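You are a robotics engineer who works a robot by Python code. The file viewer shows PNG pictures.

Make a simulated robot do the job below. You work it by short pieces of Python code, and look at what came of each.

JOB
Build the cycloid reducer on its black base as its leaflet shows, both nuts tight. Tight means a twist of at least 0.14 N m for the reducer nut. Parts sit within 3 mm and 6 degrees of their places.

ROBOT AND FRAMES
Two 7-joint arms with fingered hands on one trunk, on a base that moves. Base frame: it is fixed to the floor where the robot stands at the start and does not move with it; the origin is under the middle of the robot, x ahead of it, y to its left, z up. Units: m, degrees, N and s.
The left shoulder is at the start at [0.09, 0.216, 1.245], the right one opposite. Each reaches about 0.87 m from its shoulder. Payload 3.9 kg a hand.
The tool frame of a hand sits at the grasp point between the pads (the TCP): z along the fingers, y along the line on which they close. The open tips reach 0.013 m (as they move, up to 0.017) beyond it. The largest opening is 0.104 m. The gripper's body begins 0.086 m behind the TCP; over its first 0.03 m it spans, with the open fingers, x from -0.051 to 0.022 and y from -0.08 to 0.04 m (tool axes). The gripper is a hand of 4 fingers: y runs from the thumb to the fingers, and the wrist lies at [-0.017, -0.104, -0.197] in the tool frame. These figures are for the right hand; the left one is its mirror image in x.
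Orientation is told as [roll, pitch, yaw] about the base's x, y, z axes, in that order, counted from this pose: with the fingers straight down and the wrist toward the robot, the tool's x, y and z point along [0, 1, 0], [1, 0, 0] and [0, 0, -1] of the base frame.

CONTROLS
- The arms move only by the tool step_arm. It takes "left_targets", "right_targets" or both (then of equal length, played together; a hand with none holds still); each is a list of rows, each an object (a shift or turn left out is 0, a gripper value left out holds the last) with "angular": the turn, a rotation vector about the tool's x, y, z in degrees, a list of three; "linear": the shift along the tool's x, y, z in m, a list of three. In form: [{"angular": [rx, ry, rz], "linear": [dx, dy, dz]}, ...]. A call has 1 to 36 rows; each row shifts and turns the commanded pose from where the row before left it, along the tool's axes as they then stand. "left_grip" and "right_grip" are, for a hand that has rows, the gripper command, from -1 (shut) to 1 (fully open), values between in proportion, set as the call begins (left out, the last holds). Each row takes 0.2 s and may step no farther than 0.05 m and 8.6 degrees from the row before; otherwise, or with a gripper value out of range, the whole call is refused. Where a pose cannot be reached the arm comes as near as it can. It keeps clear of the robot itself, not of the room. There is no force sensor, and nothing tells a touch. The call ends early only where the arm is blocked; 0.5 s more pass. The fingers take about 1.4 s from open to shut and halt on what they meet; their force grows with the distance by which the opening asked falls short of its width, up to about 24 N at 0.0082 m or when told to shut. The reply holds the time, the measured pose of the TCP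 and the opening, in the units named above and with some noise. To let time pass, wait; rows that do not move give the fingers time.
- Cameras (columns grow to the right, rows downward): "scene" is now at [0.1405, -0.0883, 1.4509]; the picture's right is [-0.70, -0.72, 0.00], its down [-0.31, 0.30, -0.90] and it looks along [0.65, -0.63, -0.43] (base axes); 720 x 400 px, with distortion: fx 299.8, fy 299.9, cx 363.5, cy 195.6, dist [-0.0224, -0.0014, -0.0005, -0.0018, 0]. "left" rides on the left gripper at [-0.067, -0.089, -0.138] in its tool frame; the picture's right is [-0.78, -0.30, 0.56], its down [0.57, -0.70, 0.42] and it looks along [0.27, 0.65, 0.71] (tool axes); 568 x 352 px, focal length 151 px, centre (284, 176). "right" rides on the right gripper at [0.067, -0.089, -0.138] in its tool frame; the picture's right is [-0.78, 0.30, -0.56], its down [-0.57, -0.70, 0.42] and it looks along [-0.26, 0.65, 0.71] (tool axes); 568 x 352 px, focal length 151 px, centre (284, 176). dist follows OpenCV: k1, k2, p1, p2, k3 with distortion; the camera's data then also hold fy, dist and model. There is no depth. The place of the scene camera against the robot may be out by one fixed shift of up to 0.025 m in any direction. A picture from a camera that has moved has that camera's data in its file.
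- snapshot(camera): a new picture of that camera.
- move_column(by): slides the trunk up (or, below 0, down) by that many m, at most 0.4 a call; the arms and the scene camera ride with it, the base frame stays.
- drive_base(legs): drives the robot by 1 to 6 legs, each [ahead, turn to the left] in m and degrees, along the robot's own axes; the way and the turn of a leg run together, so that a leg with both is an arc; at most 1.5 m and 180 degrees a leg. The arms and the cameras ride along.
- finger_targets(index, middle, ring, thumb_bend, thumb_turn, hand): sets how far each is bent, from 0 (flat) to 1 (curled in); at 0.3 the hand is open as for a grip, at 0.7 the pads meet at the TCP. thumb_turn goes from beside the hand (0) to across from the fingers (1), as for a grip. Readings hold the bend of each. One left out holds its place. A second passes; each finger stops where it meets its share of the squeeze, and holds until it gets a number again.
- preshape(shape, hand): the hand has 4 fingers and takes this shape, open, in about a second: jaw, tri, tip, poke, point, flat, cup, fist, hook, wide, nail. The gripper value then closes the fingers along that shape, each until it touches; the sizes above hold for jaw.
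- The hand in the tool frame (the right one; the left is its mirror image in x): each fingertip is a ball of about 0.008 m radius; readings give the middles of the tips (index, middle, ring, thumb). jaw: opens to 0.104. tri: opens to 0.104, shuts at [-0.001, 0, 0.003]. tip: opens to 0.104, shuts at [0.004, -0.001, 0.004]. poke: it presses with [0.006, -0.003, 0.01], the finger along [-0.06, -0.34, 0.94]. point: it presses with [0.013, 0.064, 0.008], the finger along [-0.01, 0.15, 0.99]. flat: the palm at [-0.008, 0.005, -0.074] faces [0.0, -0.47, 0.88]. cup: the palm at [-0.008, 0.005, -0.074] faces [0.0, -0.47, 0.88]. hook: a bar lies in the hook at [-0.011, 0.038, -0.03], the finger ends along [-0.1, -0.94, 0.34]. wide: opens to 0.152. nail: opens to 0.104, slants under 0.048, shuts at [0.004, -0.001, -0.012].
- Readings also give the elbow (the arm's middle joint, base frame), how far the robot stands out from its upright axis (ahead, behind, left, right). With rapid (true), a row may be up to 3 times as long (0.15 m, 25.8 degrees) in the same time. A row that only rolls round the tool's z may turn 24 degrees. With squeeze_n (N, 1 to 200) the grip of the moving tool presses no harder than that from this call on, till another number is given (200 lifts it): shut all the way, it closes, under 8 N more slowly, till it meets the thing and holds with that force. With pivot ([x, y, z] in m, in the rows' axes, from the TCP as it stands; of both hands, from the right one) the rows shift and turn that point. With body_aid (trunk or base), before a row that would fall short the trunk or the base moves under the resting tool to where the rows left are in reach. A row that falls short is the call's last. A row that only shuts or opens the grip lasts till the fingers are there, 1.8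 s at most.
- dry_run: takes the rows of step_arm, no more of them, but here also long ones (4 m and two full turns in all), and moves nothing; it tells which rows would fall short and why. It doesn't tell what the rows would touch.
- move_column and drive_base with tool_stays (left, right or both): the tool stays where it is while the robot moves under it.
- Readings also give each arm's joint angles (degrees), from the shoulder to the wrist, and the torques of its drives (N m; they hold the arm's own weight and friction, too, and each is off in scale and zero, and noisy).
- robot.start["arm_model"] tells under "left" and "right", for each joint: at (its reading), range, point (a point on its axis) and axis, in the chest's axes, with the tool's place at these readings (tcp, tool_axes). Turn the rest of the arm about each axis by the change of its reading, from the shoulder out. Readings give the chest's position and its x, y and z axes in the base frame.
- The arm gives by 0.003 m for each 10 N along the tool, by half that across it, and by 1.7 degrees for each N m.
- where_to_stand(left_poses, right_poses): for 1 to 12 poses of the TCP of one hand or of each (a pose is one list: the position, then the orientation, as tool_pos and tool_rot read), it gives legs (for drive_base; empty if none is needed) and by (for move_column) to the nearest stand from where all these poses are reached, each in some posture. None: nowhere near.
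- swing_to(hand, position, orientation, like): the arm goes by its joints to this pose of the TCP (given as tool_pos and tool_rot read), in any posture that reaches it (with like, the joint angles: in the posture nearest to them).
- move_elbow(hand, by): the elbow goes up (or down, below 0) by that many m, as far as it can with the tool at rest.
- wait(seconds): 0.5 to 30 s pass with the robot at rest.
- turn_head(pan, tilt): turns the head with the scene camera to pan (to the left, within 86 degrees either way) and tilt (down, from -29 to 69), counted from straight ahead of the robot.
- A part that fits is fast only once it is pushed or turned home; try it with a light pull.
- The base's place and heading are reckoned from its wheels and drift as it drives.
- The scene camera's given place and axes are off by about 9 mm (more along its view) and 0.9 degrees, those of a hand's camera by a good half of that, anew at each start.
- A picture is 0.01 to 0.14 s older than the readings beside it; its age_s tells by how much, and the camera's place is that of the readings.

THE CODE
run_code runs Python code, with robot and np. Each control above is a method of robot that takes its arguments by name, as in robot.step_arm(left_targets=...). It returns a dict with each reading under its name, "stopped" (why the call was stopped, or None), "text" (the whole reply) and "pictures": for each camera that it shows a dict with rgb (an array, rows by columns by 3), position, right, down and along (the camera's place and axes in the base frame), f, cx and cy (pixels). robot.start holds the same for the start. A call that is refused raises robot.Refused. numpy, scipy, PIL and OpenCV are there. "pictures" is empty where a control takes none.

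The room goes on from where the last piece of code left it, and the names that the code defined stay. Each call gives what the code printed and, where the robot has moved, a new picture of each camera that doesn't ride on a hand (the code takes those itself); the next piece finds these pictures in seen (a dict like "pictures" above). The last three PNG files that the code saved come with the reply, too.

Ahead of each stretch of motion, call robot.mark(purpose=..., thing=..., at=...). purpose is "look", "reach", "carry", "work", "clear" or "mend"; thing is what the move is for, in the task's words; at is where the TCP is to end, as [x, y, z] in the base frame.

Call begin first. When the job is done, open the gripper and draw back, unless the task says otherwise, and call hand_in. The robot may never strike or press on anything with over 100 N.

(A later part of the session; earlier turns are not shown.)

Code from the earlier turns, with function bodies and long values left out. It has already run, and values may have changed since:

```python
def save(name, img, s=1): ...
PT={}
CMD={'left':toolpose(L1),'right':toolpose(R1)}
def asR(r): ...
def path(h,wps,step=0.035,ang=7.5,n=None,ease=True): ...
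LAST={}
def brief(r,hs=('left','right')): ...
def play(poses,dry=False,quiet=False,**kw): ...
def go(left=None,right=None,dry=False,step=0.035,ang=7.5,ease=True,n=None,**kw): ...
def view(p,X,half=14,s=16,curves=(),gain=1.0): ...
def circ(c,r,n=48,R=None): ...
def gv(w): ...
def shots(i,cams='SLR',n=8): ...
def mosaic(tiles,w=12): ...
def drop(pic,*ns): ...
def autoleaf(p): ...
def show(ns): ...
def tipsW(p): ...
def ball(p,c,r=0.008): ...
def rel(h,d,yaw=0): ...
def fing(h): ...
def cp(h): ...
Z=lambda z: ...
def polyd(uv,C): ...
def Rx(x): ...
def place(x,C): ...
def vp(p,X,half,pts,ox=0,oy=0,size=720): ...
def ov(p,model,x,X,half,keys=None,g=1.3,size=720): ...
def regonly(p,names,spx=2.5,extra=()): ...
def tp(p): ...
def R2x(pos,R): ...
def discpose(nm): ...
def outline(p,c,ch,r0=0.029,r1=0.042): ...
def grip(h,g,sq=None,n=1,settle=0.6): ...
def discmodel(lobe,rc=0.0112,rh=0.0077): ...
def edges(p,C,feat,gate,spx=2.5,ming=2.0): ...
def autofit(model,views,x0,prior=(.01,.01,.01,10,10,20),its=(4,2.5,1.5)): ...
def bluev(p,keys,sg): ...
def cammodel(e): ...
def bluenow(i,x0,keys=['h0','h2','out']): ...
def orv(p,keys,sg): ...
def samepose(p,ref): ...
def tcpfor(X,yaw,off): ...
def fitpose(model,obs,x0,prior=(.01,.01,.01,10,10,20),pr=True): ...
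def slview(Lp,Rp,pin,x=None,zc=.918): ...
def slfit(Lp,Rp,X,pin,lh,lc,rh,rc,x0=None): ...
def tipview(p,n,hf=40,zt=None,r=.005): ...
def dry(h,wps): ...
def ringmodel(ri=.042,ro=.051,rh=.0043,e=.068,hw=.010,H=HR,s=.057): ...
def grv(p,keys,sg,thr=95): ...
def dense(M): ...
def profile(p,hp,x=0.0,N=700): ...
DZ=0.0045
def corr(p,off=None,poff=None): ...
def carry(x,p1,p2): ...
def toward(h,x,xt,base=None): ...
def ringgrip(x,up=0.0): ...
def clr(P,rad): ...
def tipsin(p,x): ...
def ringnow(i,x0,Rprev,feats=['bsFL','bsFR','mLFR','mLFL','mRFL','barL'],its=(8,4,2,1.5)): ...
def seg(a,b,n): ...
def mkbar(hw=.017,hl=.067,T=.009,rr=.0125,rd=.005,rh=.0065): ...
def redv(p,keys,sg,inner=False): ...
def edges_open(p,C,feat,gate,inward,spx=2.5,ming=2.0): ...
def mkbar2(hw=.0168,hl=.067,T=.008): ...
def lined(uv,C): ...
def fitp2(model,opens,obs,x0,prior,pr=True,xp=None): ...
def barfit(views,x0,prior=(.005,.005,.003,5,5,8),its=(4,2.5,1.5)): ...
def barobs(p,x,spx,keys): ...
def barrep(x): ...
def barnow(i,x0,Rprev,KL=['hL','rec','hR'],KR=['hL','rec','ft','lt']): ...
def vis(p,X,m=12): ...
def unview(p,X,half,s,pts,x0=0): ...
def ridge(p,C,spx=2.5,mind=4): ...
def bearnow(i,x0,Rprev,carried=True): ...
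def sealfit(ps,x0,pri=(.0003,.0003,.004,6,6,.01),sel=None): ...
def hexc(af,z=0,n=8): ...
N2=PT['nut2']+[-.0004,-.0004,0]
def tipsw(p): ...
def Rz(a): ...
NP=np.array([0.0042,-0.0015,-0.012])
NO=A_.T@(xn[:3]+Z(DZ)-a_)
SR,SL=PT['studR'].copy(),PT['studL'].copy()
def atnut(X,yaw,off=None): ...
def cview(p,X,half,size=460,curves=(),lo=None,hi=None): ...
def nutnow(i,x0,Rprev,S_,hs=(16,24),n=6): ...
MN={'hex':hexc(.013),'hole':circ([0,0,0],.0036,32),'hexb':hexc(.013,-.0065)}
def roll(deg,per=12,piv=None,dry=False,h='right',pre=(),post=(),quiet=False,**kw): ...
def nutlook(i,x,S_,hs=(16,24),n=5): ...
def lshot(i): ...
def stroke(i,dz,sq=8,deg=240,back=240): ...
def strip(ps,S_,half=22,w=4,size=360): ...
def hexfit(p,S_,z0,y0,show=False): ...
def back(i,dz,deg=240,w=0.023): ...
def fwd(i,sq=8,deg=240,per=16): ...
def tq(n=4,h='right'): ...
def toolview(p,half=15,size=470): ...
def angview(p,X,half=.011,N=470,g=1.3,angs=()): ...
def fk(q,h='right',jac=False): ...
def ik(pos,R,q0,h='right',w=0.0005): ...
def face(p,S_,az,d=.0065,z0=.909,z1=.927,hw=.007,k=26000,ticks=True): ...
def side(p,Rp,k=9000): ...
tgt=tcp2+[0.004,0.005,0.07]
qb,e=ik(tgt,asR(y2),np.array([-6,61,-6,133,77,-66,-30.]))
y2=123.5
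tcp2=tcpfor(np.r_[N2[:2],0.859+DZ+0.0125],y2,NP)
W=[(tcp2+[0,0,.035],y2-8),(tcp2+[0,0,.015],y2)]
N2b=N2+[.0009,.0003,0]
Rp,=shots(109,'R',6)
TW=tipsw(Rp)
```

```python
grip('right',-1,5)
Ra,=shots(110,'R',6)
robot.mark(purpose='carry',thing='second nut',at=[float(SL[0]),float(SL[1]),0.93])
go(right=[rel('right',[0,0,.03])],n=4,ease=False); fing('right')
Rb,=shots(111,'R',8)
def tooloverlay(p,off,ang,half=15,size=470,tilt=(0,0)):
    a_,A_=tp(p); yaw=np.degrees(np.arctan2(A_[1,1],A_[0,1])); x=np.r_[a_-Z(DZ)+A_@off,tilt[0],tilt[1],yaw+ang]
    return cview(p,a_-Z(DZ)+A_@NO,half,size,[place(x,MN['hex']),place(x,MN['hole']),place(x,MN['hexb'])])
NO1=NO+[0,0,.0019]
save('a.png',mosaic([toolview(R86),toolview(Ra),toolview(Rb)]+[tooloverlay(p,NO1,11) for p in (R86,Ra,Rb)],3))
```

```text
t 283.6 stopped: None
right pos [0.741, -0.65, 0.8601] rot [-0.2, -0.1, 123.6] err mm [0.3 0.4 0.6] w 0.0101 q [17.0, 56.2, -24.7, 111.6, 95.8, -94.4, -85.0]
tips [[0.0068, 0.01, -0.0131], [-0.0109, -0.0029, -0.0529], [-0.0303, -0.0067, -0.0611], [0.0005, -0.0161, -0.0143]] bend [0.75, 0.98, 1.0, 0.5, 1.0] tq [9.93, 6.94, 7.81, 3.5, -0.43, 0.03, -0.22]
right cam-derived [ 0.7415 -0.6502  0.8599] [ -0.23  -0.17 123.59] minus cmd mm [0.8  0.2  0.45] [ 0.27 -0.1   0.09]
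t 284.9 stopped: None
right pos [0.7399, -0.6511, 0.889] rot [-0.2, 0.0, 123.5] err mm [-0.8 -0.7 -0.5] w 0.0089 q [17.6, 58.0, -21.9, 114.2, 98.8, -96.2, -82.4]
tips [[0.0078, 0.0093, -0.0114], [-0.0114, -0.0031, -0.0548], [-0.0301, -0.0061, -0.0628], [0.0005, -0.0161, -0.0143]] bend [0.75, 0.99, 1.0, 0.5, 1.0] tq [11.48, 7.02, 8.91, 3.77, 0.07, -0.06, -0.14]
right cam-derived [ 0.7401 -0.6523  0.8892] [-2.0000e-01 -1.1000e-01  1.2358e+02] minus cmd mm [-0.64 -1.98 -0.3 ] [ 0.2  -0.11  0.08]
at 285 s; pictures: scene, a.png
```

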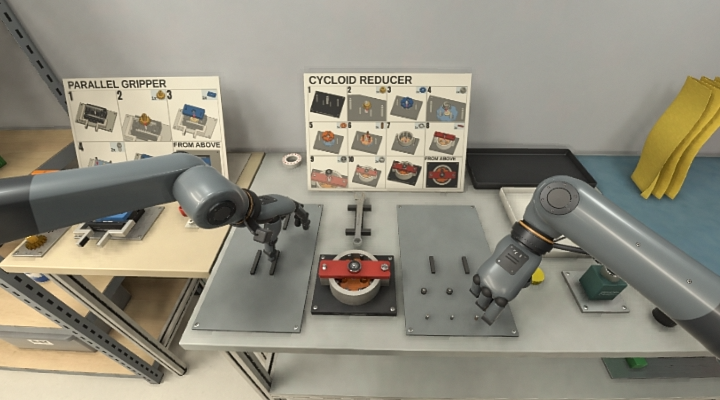

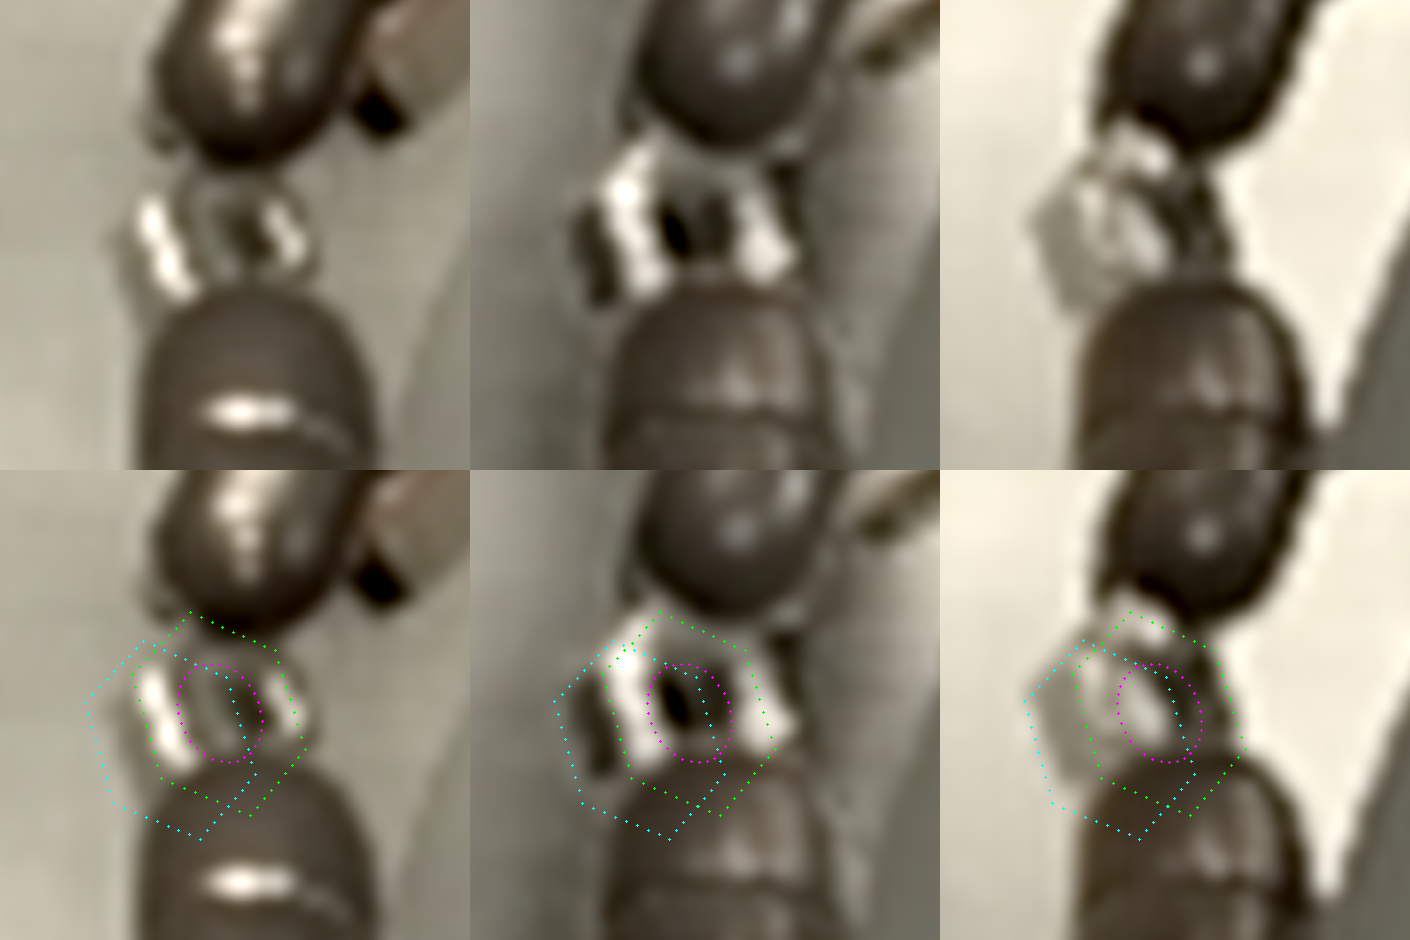

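```python
NO2=NO1+[0,.0008,0]
q=np.array([71.7,31.9,-68.0,83.7,111.8,-104.4,-111.8])
for y in (178,193,208,193,150,110,70,30,0,-32,-47):
    pp,_=atnut(np.r_[SL[:2],.922],y,NO2); q,e=ik(pp,asR(y),q); print(y,q.round(0),round(e,3),fk(q,jac=True)[3][3].round(3))
LP=CMD['left'][0]+[0.004,0.122,0]
print(ik(LP,asR(-30),np.array(LAST['left_joint angles']),'left'))
dry('left',[(LP,-30)])
```

```text
178 [  78.   10.  -69.   60.  109. -103. -113.] 0.0 [ 0.694 -0.591  1.171]
193 [  80.    6.  -71.   56.  106. -109. -126.] 0.0 [ 0.691 -0.568  1.176]
208 [  82.    3.  -74.   56.  103. -113. -139.] 0.0 [ 0.688 -0.554  1.18 ]
193 [  80.    6.  -71.   56.  107. -109. -126.] 0.0 [ 0.691 -0.568  1.177]
150 [ 73.  20. -67.  72. 111. -89. -89.] 0.0 [ 0.693 -0.646  1.161]
110 [ 65.  33. -65.  94.  98. -64. -48.] 0.0 [ 0.672 -0.723  1.144]
70 [ 50.  36. -61. 111.  58. -60.   5.] 0.0 [ 0.63  -0.755  1.087]
30 [ 41.  28. -61. 114.  22. -77.  49.] 0.0 [ 0.603 -0.727  1.035]
0 [ 39.  18. -63. 109.   8. -96.  74.] 0.0 [ 0.598 -0.68   1.014]
-32 [  39.    5.  -61.   97.   -0. -115.   96.] 0.0 [ 0.594 -0.615  1.006]
-47 [  26.  -16.  -47.   84.  -31. -115.   88.] 0.0 [ 0.525 -0.525  0.984]
(array([  83.16243569,   85.18992945, -108.4983413 ,   98.97027267,
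        -90.28802776,   20.01523804, -171.99999999]), np.float64(2.1496134003183562))
left hand would fall short: row 1 (row 1: joint 7 at its end (1 is at the shoulder); short by 0.068 m and 0.0 degrees; another posture of the arm reaches the last pose; with body_aid the robot looks for a place from which the rows are in reach)
at 285 s; pictures: scene
```

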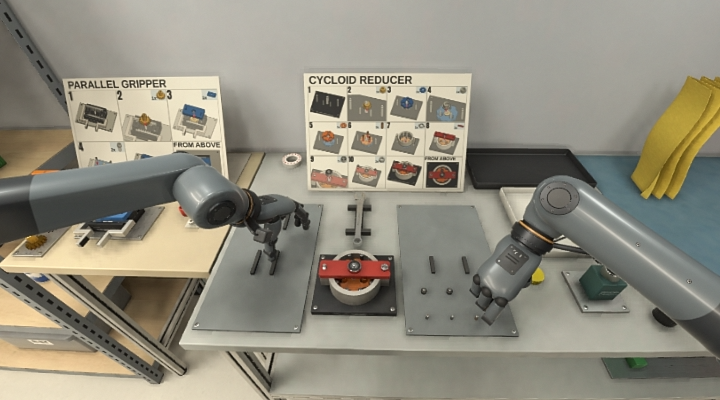

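```python
CO=np.array([-.067,-.089,-.138]); CR=np.array([[-0.78,-0.30,0.56],[0.57,-0.70,0.42],[0.27,0.65,0.71]])
ql=np.array(LAST['left_joint angles'])
for cam in ([0.80,-0.195,1.048],[0.80,-0.18,1.048]):
  for rpy in ([0,0,-30],[0,0,-22],[-8,0,-20],[-12,0,-15],[-15,0,-10],[-10,8,-15],[-10,-8,-15],[-20,0,0]):
    R=asR(rpy); p=np.array(cam)-R@CO; q,e=ik(p,R,ql,'left')
    uv=[]
    for X in (SL,SR,PT['bsBL'],PT['bsFL'],PT['mLFR'],PT['mLFL']):
        d=CR@(R.T@(X-cam)); uv.append((284+151*d[0]/d[2],176+151*d[1]/d[2]))
    print(cam[1],rpy,p.round(3),q.round(0),round(e,2),np.round(uv).astype(int).tolist())
```

```text
-0.195 [0, 0, -30] [ 0.911 -0.181  0.91 ] [  78.   82. -101.   98.  -90.   23. -172.] 1.07 [[457, 69], [530, -41], [379, 122], [533, 141], [599, 199], [446, 456]]
-0.195 [0, 0, -22] [ 0.908 -0.166  0.91 ] [  63.   84.  -82.   98.  -96.   30. -167.] 0.0 [[503, 62], [633, -80], [401, 116], [579, 152], [643, 225], [416, 436]]
-0.195 [-8, 0, -20] [ 0.9   -0.181  0.902] [  50.   82.  -70.   97.  -89.   30. -172.] 0.0 [[476, 101], [579, 4], [387, 136], [528, 187], [570, 255], [370, 447]]
-0.195 [-12, 0, -15] [ 0.896 -0.182  0.899] [  57.   84.  -80.   98.  -86.   25. -166.] 0.0 [[483, 120], [599, 34], [390, 145], [522, 211], [555, 281], [337, 444]]
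-0.195 [-15, 0, -10] [ 0.893 -0.182  0.897] [  57.   85.  -81.   99.  -88.   23. -158.] 0.0 [[494, 136], [626, 59], [396, 153], [522, 233], [546, 306], [311, 438]]
-0.195 [-10, 8, -15] [ 0.876 -0.172  0.89 ] [  59.   84.  -81.   97.  -86.   33. -165.] 0.0 [[475, 91], [602, -7], [383, 121], [498, 180], [515, 239], [329, 372]]
-0.195 [-10, -8, -15] [ 0.916 -0.183  0.914] [  58.   85.  -81.   99.  -94.   18. -160.] 0.0 [[517, 131], [646, 35], [410, 160], [591, 236], [663, 335], [372, 548]]
-0.195 [-20, 0, 0] [ 0.889 -0.179  0.895] [  57.   87.  -82.  102.  -99.   20. -137.] 0.0 [[518, 173], [693, 115], [408, 171], [525, 278], [532, 356], [268, 424]]
-0.18 [0, 0, -30] [ 0.911 -0.166  0.91 ] [  80.   83. -103.   98.  -90.   22. -172.] 1.5 [[465, 54], [537, -54], [384, 113], [541, 125], [607, 179], [457, 430]]
-0.18 [0, 0, -22] [ 0.908 -0.151  0.91 ] [  61.   85.  -81.   97.  -92.   29. -172.] 0.0 [[517, 44], [648, -99], [409, 107], [592, 134], [660, 204], [430, 417]]
-0.18 [-8, 0, -20] [ 0.9   -0.166  0.902] [  47.   83.  -67.   97.  -90.   31. -172.] 0.48 [[488, 88], [590, -8], [394, 128], [539, 174], [583, 238], [385, 428]]
-0.18 [-12, 0, -15] [ 0.896 -0.167  0.899] [  54.   85.  -78.   97.  -81.   24. -172.] 0.0 [[496, 108], [611, 23], [399, 138], [535, 199], [569, 267], [354, 428]]
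-0.18 [-15, 0, -10] [ 0.893 -0.167  0.897] [  55.   87.  -80.   98.  -83.   22. -164.] 0.0 [[509, 126], [641, 48], [405, 147], [537, 222], [563, 293], [329, 425]]
-0.18 [-10, 8, -15] [ 0.876 -0.157  0.89 ] [  57.   85.  -81.   96.  -83.   33. -170.] 0.0 [[489, 79], [617, -21], [391, 113], [511, 169], [529, 226], [343, 360]]
-0.18 [-10, -8, -15] [ 0.916 -0.168  0.914] [  56.   87.  -79.   98.  -87.   17. -168.] 0.0 [[531, 118], [660, 22], [419, 152], [606, 221], [681, 314], [394, 525]]
-0.18 [-20, 0, 0] [ 0.889 -0.164  0.895] [  56.   88.  -83.  101.  -93.   19. -143.] 0.0 [[537, 164], [714, 106], [420, 166], [544, 270], [554, 347], [287, 416]]
at 285 s; pictures: none, as the robot has not moved
```

```python
RL=asR([-14,0,-13]); LP=np.array([0.80,-0.192,1.056])-RL@CO; print(LP)
WL=[(LP+[0,-.01,.003],RL),(LP,RL)]
W=[atnut([0.748,-0.63,0.915],126,NO2),atnut([0.785,-0.54,0.945],140,NO2),atnut([0.815,-0.42,0.949],163,NO2),atnut(np.r_[SL[0],SL[1]-.012,0.945],175,NO2),atnut(np.r_[SL[:2],0.9335],178,NO2)]
if dry('left',WL) and dry('right',W):
    PR=path('right',W); PL=path('left',WL,n=7); PL=PL+[PL[-1]]*(len(PR)-len(PL))
    play({'right':PR,'left':PL},dry=True)
    play({'right':PR,'left':PL}); fing('right')
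    Lp,Rp=shots(112,'LR',8); LF=['bsBL','bsFL','mLFR','mLFL']; RF=['bsBL','bsBR','bsFL','bsFR','mLFR','mLFL','mRFL','mRFR']
    regonly(Lp,LF); regonly(Rp,RF)
    a_,A_=tp(Rp); xm1=np.r_[a_-Z(DZ)+A_@NO2,0,0,178+11]; print(xm1.round(4),((xm1[:2]-SL[:2])*1000).round(1))
    C=[place(xm1,MN['hex']),circ(SL,.0032),place(xm1,MN['hexb']),place(xm1,MN['hole'])]; X=(xm1[:3]+SL)/2
    save('a.png',mosaic([cview(p,X,h,560,c) for c in ([],C) for p,h in zip((Rp,Lp),(16,20))],2))
    save('c.png',np.hstack([np.clip(Rp['f32'],0,255).astype(np.uint8),np.clip(Lp['f32'],0,255).astype(np.uint8)]),1.3)
```

```text
[ 0.89383292 -0.18120659  0.90589042]
every row is in reach
every row is in reach
12 rows; every row is in reach
left fingertips at the last pose, as now bent (base frame): [[0.94, -0.205, 0.905], [0.945, -0.184, 0.899], [0.897, -0.14, 0.951], [0.846, -0.172, 0.903]]
right fingertips at the last pose, as now bent (base frame): [[0.811, -0.352, 0.941], [0.825, -0.334, 0.984], [0.828, -0.315, 0.991], [0.836, -0.346, 0.943]]
t 287.8 stopped: None
right pos [0.8218, -0.3444, 0.9261] rot [0.0, 0.0, 178.0] err mm [ 0.7  0.5 -3. ] w 0.0077 q [76.9, 10.2, -66.4, 61.8, 107.8, -104.9, -111.6]
left pos [0.8954, -0.1831, 0.9047] rot [-14.1, -0.1, -12.9] err mm [ 1.6 -1.9 -1.2] w 0.0805 q [56.2, 85.6, -79.4, 98.8, -83.9, 23.8, -165.2]
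tips [[0.0081, 0.0089, -0.0118], [-0.0114, -0.0031, -0.0548], [-0.03, -0.0052, -0.0631], [0.0001, -0.0148, -0.0132]] bend [0.75, 0.99, 1.0, 0.5, 1.0] tq [17.78, 2.67, 8.87, 2.41, -0.2, -0.23, -0.08]
left cam-derived [ 0.8938 -0.1818  0.906 ] [-13.93  -0.15 -13.  ] minus cmd mm [ 0.01 -0.63  0.08] [ 0.03 -0.16 -0.  ]
right cam-derived [ 0.822  -0.3451  0.9262] [-1.5000e-01  2.0000e-02  1.7799e+02] minus cmd mm [ 0.88 -0.21 -2.81] [ 0.15 -0.02 -0.01]
L112 2 rms 0.22 [ 0.4   0.35 -0.19] []
R112 6 rms 0.36 [-0.72  0.29 -0.03] []
[  0.8229  -0.3485   0.9307   0.       0.     189.    ] [0.1 0.1]
at 288 s; pictures: scene, a.png, c.png
```

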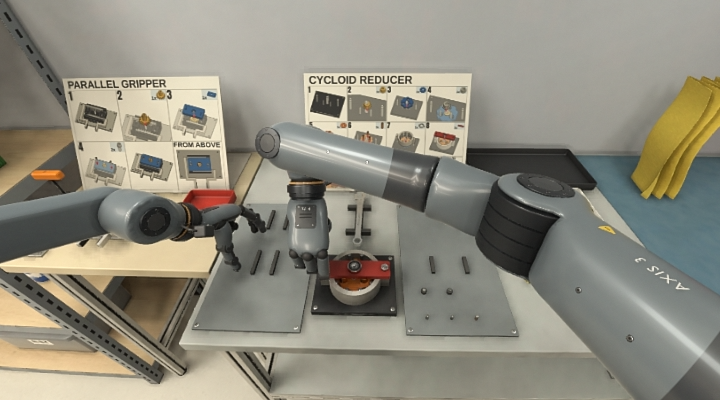

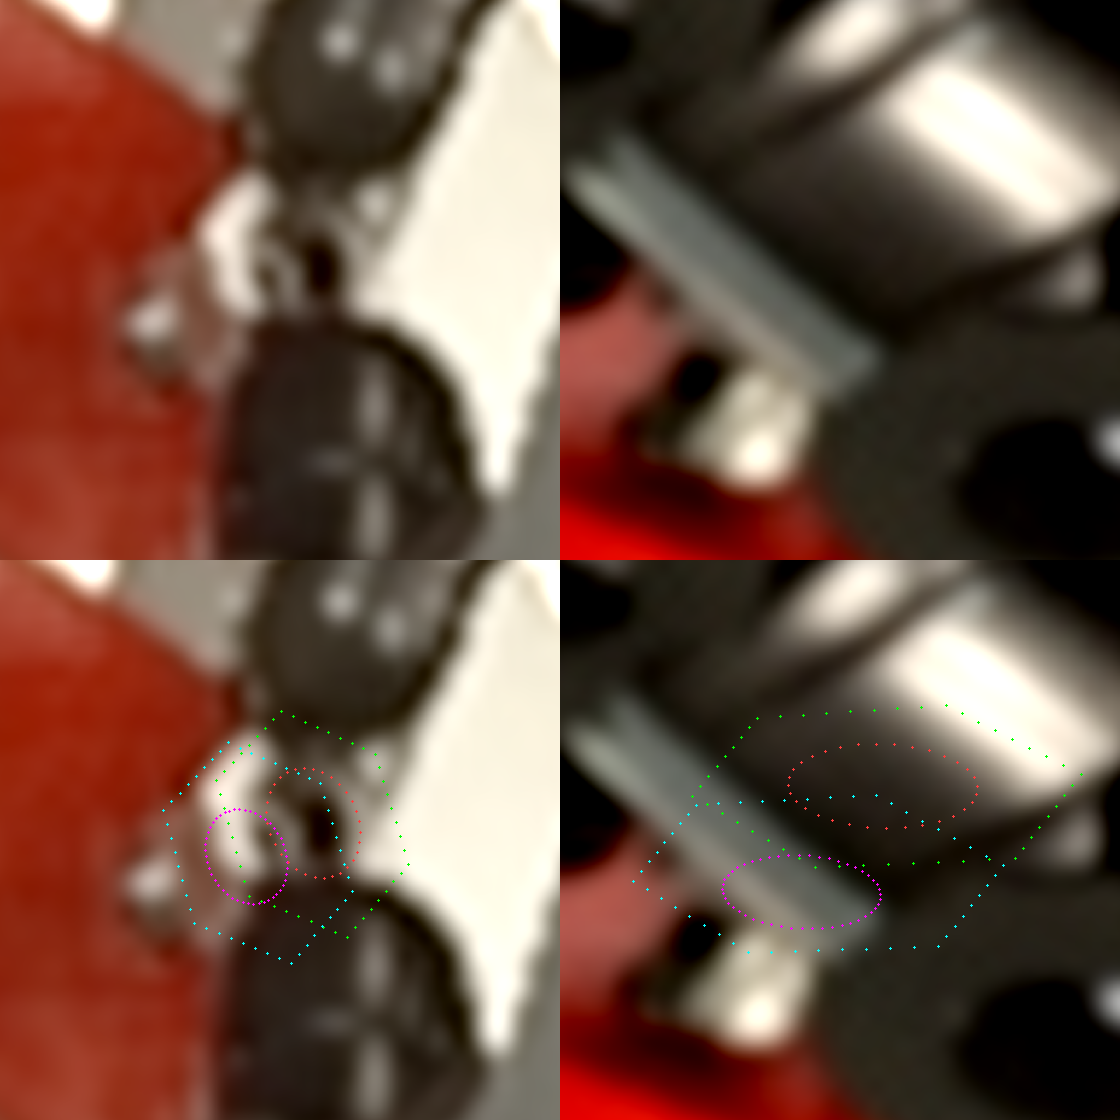

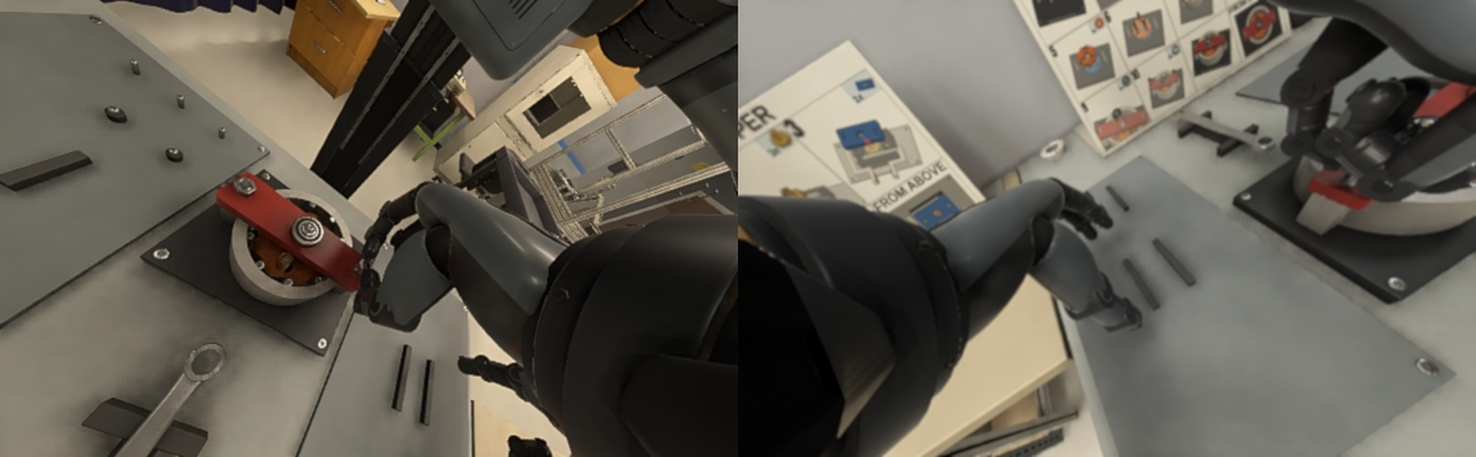

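```python
T=[angview(R88,np.r_[SR[:2],.9294],angs=[9]),angview(R89,np.r_[SR[:2],.9267],angs=[9]),angview(R112,np.r_[SL[:2],.9302],angs=[9]),toolview(R88),toolview(R89),toolview(R112)]
save('a.png',mosaic(T,3))
save('b.png',np.hstack([cview(R88,SR,16,600,[circ(np.r_[SR[:2],.9135],.004)]),cview(R112,SL,16,600,[circ(np.r_[SL[:2],.9135],.004)])]))
```

```text
at 288 s; pictures: a.png, b.png
```

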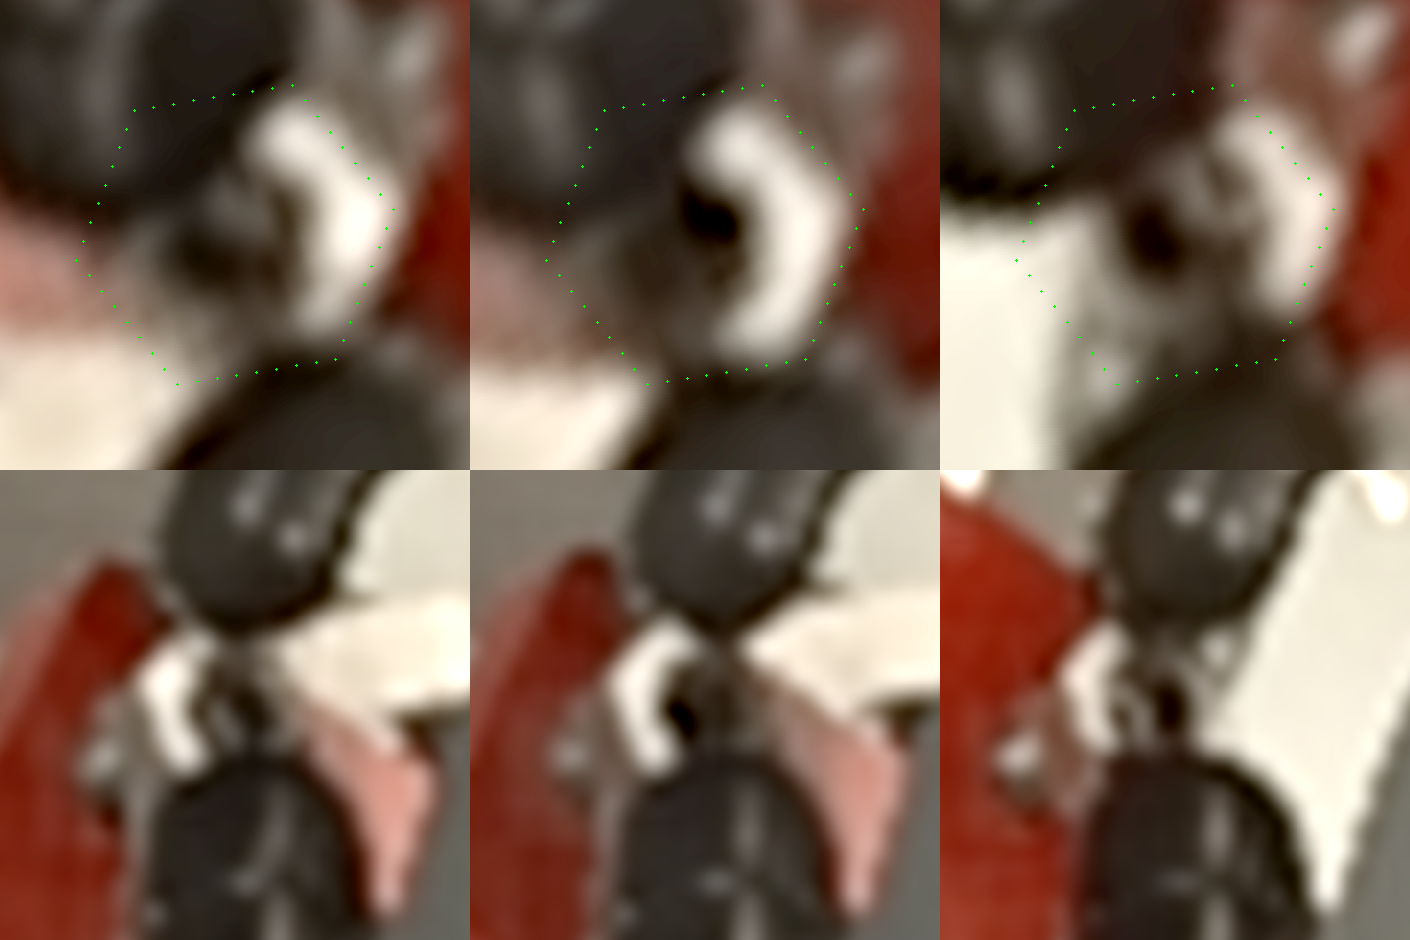

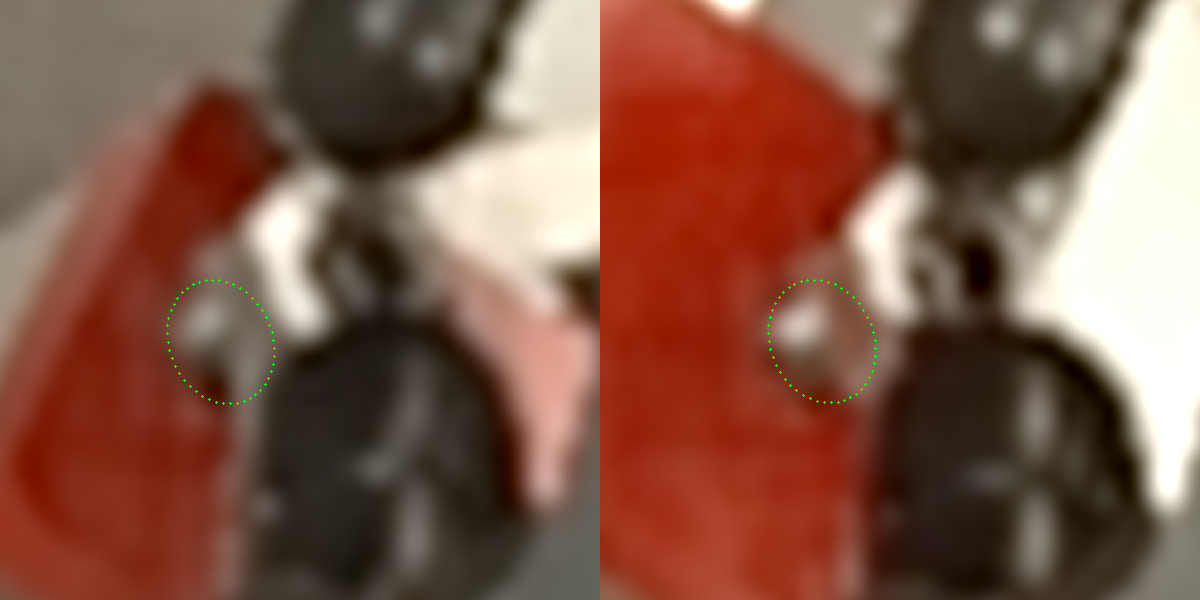

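```python
go(right=[rel('right',[-.0005,.0011,-.0004]),rel('right',[-.0005,.0011,-.004])],n=4); fing('right')
Rp,=shots(113,'R',8); regonly(Rp,RF); a_,A_=tp(Rp); c=a_-Z(DZ)+A_@(NO2+[0,0,.0005]); print(c.round(4))
save('a.png',mosaic([angview(Rp,np.r_[SL[:2],c[2]],angs=[9]),toolview(Rp),cview(Rp,SL,16,470,[circ(np.r_[SL[:2],.9135],.004)]),angview(R89,np.r_[SR[:2],.9267],angs=[9]),toolview(R112),cview(R89,SR,16,470,[circ(np.r_[SR[:2],.9135],.004)])],3))
```

```text
t 288.8 stopped: None
right pos [0.8207, -0.3429, 0.9244] rot [-0.1, 0.1, 177.9] err mm [ 0.1  0.9 -0.7] w 0.0082 q [78.8, 10.9, -69.6, 61.7, 110.9, -102.9, -112.2]
tips [[0.0081, 0.0089, -0.0118], [-0.0114, -0.0031, -0.0548], [-0.03, -0.0052, -0.0631], [0.0001, -0.0148, -0.0132]] bend [0.75, 0.99, 1.0, 0.5, 1.0] tq [17.6, 2.75, 8.63, 2.1, -0.22, -0.26, -0.08]
right cam-derived [ 0.8205 -0.3428  0.9239] [-2.3000e-01  2.0000e-02  1.7796e+02] minus cmd mm [-0.07  0.93 -1.12] [ 0.23 -0.03 -0.04]
R113 6 rms 0.29 [-0.21 -0.93  0.01] []
[ 0.822  -0.3476  0.9279]
at 289 s; pictures: scene, a.png
```

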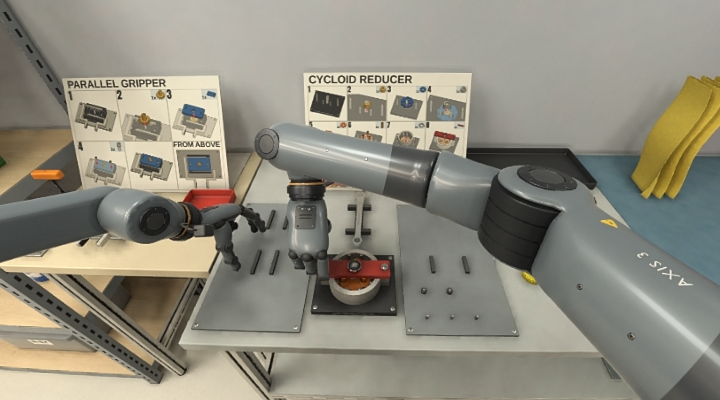

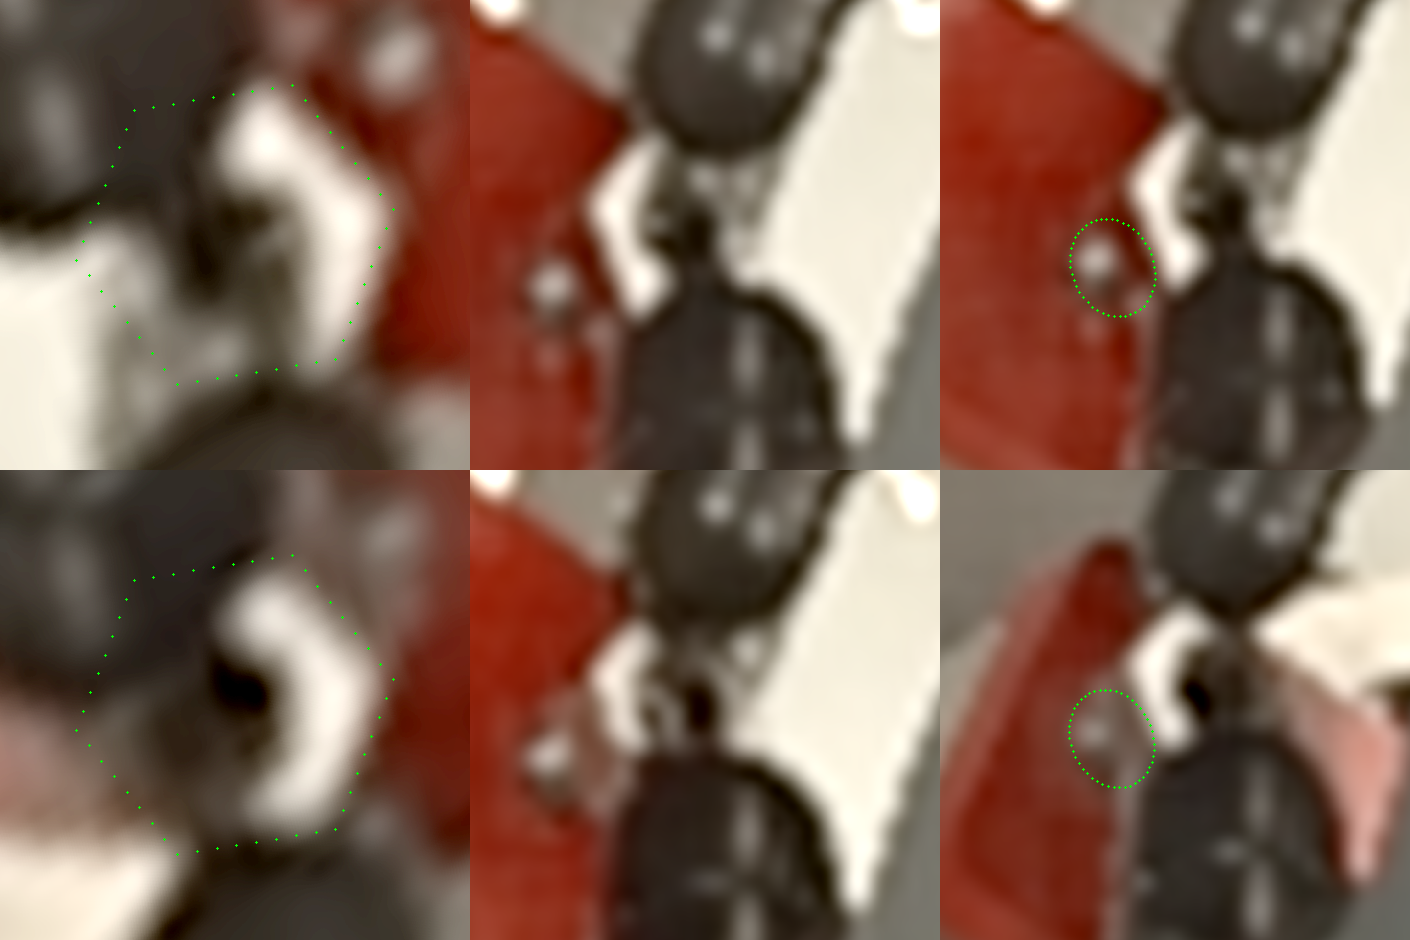

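```python
go(right=[rel('right',[.0002,-.0001,-.0037])],n=3); fing('right')
Rp,=shots(114,'R',8); regonly(Rp,RF); a_,A_=tp(Rp); c=a_-Z(DZ)+A_@(NO2+[0,0,.0005]); print(c.round(4))
save('a.png',mosaic([angview(Rp,np.r_[SL[:2],c[2]],angs=[9]),toolview(Rp),cview(Rp,SL,16,470,[circ(np.r_[SL[:2],.9135],.004)]),angview(R90,np.r_[SR[:2],.9251],angs=[9]),toolview(R90),cview(R90,SR,16,470,[circ(np.r_[SR[:2],.9135],.004)])],3))
```

```text
t 289.5 stopped: None
right pos [0.8203, -0.3438, 0.9231] rot [-0.1, 0.1, 177.9] err mm [-0.5  0.1  1.7] w 0.0084 q [78.7, 10.5, -69.6, 61.2, 110.6, -102.8, -112.6]
tips [[0.0081, 0.0089, -0.0118], [-0.0114, -0.0031, -0.0548], [-0.03, -0.0052, -0.0631], [-0.0006, -0.0139, -0.0132]] bend [0.75, 0.99, 1.0, 0.5, 1.0] tq [16.01, 3.53, 7.28, 1.34, -0.69, -0.2, -0.19]
right cam-derived [ 0.8207 -0.3435  0.9222] [-3.6000e-01  7.0000e-02  1.7791e+02] minus cmd mm [-0.07  0.33  0.86] [ 0.36 -0.09 -0.09]
R114 6 rms 0.4 [-0.3  -0.24  0.02] [('mRFL', [-1.0, -0.2])]
[ 0.8221 -0.3476  0.9262]
at 290 s; pictures: scene, a.png
```

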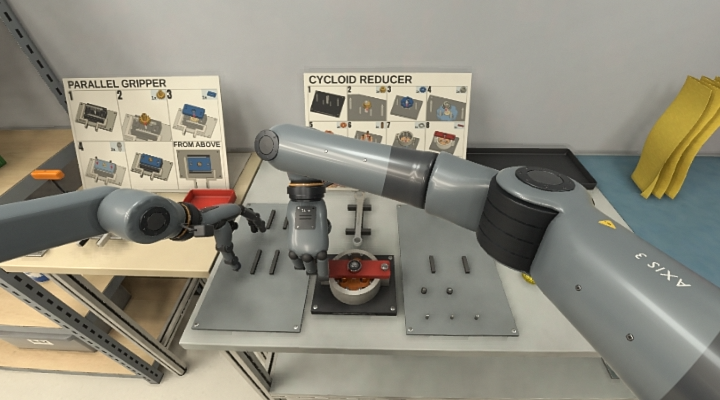

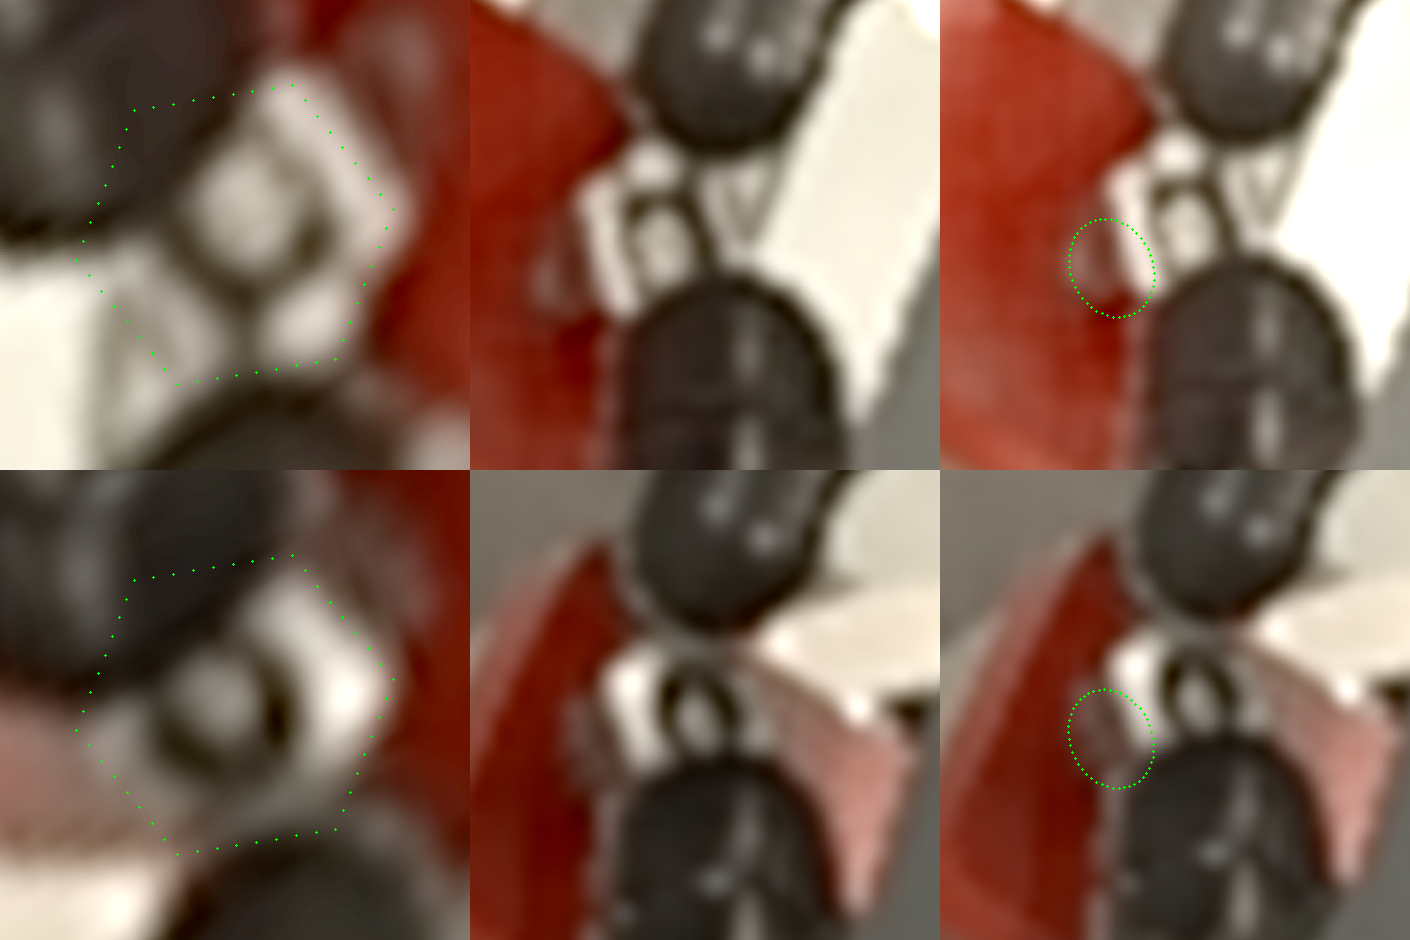

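```python
robot.mark(purpose='work',thing='second nut',at=list(map(float,CMD['right'][0])))
PV=np.array([.0042,-.0027,-.009])
roll(180,12,piv=PV,dry=True)
roll(180,13,piv=PV,squeeze_n=7); print(LAST['right_elbow'])
Lp,Rp=shots(115,'LR',8); regonly(Lp,LF); regonly(Rp,RF); TW=tipsw(Rp); print(((TW-np.r_[SL[:2],.9135])*1000).round(1))
xs=np.r_[SL[:2],.9246,0,0,9]; C=[place(xs,MN['hex']),circ(SL,.0032),place(xs,MN['hexb'])]
save('a.png',mosaic([cview(p,SL-[0,0,.002],h,480,c) for c in ([],C) for p,h in zip((Rp,Lp),(16,20))],2))
```

```text
every row is in reach
t 293.1 stopped: None
right pos [0.8261, -0.3521, 0.9233] rot [0.2, -0.2, -2.0] err mm [0.2 0.4 1.9] w 0.0077 q [57.3, 28.2, -76.4, 113.2, 23.7, -92.5, 93.2]
tips [[0.0081, 0.0089, -0.0118], [-0.011, -0.0018, -0.0562], [-0.0296, -0.0043, -0.0634], [-0.0007, -0.0139, -0.0145]] bend [0.75, 1.0, 1.0, 0.5, 1.0] tq [12.7, -0.53, 8.76, 3.6, -0.99, 0.25, -0.07]
[0.6564, -0.7094, 1.0969]
left cam-derived [ 0.8933 -0.1833  0.9065] [-13.85  -0.22 -13.1 ] minus cmd mm [-0.55 -2.12  0.63] [ 0.1  -0.25 -0.1 ]
right cam-derived [ 0.8259 -0.3536  0.9222] [ 0.1  -0.23 -2.13] minus cmd mm [ 0.04 -1.17  0.89] [ 0.09 -0.23 -0.13]
L115 2 rms 0.36 [ 0.5   0.85 -0.39] []
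R115 4 rms 0.11 [-0.03  0.76 -0.12] []
[[ 12.1   3.5  15.9]
 [-11.   -4.4  18.5]]
at 293 s; pictures: scene, a.png
```

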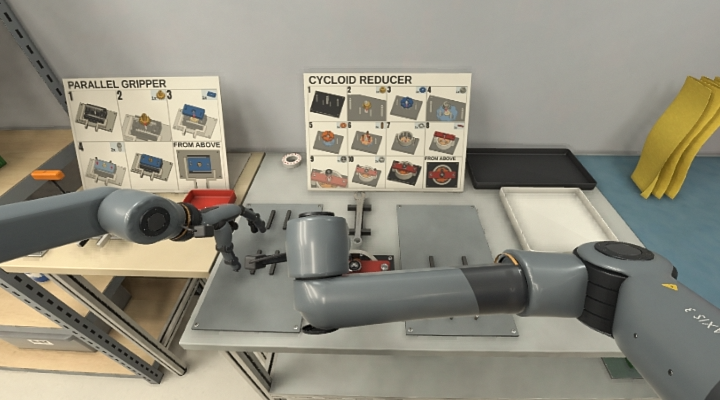

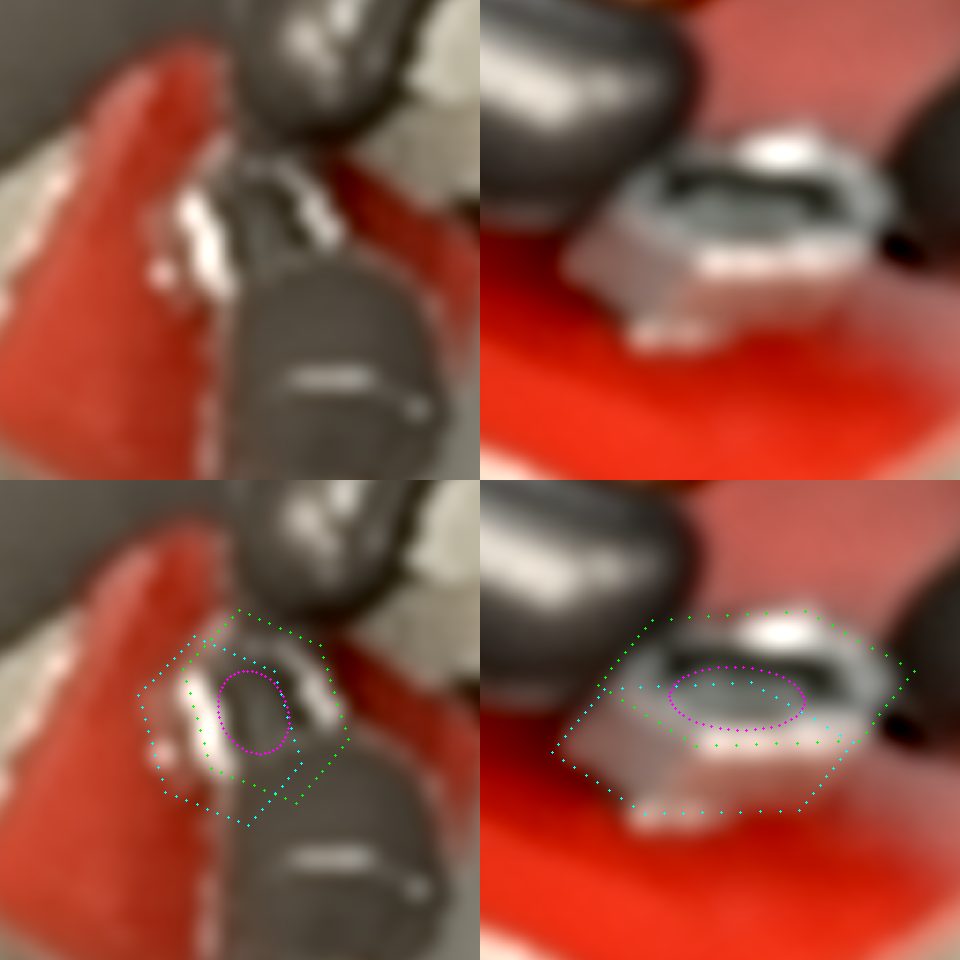

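```python
def lshot(i):
    Lp,=shots(i,'L',5); regonly(Lp,LF); return Lp
def stroke2(i,zc,deg=180):
    z=CMD['right'][0][2]; up=max(0,0.9185-z)
    roll(-deg,20,piv=PV,pre=[[0,0,0]]+([[0,0,-up]] if up>.001 else []),post=[[0,0,z+(up if up>.001 else 0)-zc]],right_grip=gv(0.022),quiet=True)
    print('back',LAST['right_tool_pos'],np.round(CMD['right'][0],4),LAST['right_joint angles'])
    roll(deg,16,piv=PV,pre=[[0,0,0],[0,0,0]],right_grip=-1,squeeze_n=7); return lshot(i)
P=[L115]
for k in range(3): P.append(stroke2(116+k,0.9186-0.0006*k))
save('a.png',mosaic([cview(p,SL-[0,0,.004],18,470,[place(np.r_[SL[:2],.9245-.000625*k,0,0,9],MN['hex'])]) for k,p in enumerate(P)],2))
```

```text
back [0.8205, -0.3432, 0.9161] [ 0.8208 -0.3439  0.9186] [79.0, 10.3, -71.1, 60.4, 111.5, -101.9, -113.5]
t 300.9 stopped: None
right pos [0.8263, -0.3534, 0.9192] rot [0.4, -0.1, -2.0] err mm [ 0.4 -0.9  0.6] w 0.0078 q [60.2, 29.6, -79.6, 113.4, 25.6, -90.2, 96.2]
tips [[0.0077, 0.008, -0.0124], [-0.0112, -0.001, -0.0573], [-0.0295, -0.0049, -0.0643], [0.0003, -0.0153, -0.0139]] bend [0.75, 1.0, 1.0, 0.5, 1.0] tq [15.48, -1.15, 10.79, 3.37, -1.95, 0.34, 0.06]
left cam-derived [ 0.8935 -0.1832  0.9062] [-13.85  -0.19 -13.11] minus cmd mm [-0.32 -2.03  0.29] [ 0.1  -0.22 -0.11]
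L116 2 rms 0.35 [ 0.48  0.8  -0.37] []
back [0.8213, -0.345, 0.9176] [ 0.8208 -0.3439  0.918 ] [80.7, 10.3, -73.8, 59.5, 114.1, -100.7, -114.4]
t 308.8 stopped: None
right pos [0.8256, -0.3536, 0.9181] rot [0.4, 0.0, -2.0] err mm [-0.3 -1.1  0.1] w 0.0081 q [63.9, 30.8, -82.6, 113.9, 28.1, -88.6, 99.4]
tips [[0.0082, 0.0089, -0.012], [-0.0106, -0.0034, -0.0569], [-0.0302, -0.0039, -0.0642], [-0.0005, -0.0148, -0.0136]] bend [0.75, 1.0, 1.0, 0.5, 1.0] tq [15.39, 0.03, 10.77, 3.06, -1.59, 0.1, -0.07]
left cam-derived [ 0.8936 -0.1831  0.9062] [-13.86  -0.21 -13.11] minus cmd mm [-0.28 -1.86  0.31] [ 0.09 -0.23 -0.11]
L117 2 rms 0.34 [ 0.51  0.77 -0.37] []
back [0.8225, -0.3437, 0.917] [ 0.8208 -0.3439  0.9174] [81.0, 10.5, -74.2, 59.6, 114.7, -100.3, -114.6]
t 316.6 stopped: None
right pos [0.8253, -0.3532, 0.9173] rot [0.4, 0.0, -2.0] err mm [-0.6 -0.7 -0.1] w 0.0067 q [66.5, 31.4, -84.8, 114.0, 29.8, -87.1, 101.3]
tips [[0.0077, 0.0086, -0.012], [-0.0113, -0.0023, -0.0576], [-0.0305, -0.0038, -0.064], [0.0003, -0.0156, -0.0128]] bend [0.75, 1.0, 1.0, 0.5, 1.0] tq [15.64, -0.15, 10.46, 2.78, -1.84, 0.15, -0.02]
left cam-derived [ 0.8935 -0.1834  0.9063] [-13.84  -0.21 -13.12] minus cmd mm [-0.36 -2.22  0.42] [ 0.11 -0.24 -0.12]
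L118 2 rms 0.37 [ 0.53  0.86 -0.4 ] []
at 317 s; pictures: scene, a.png
```

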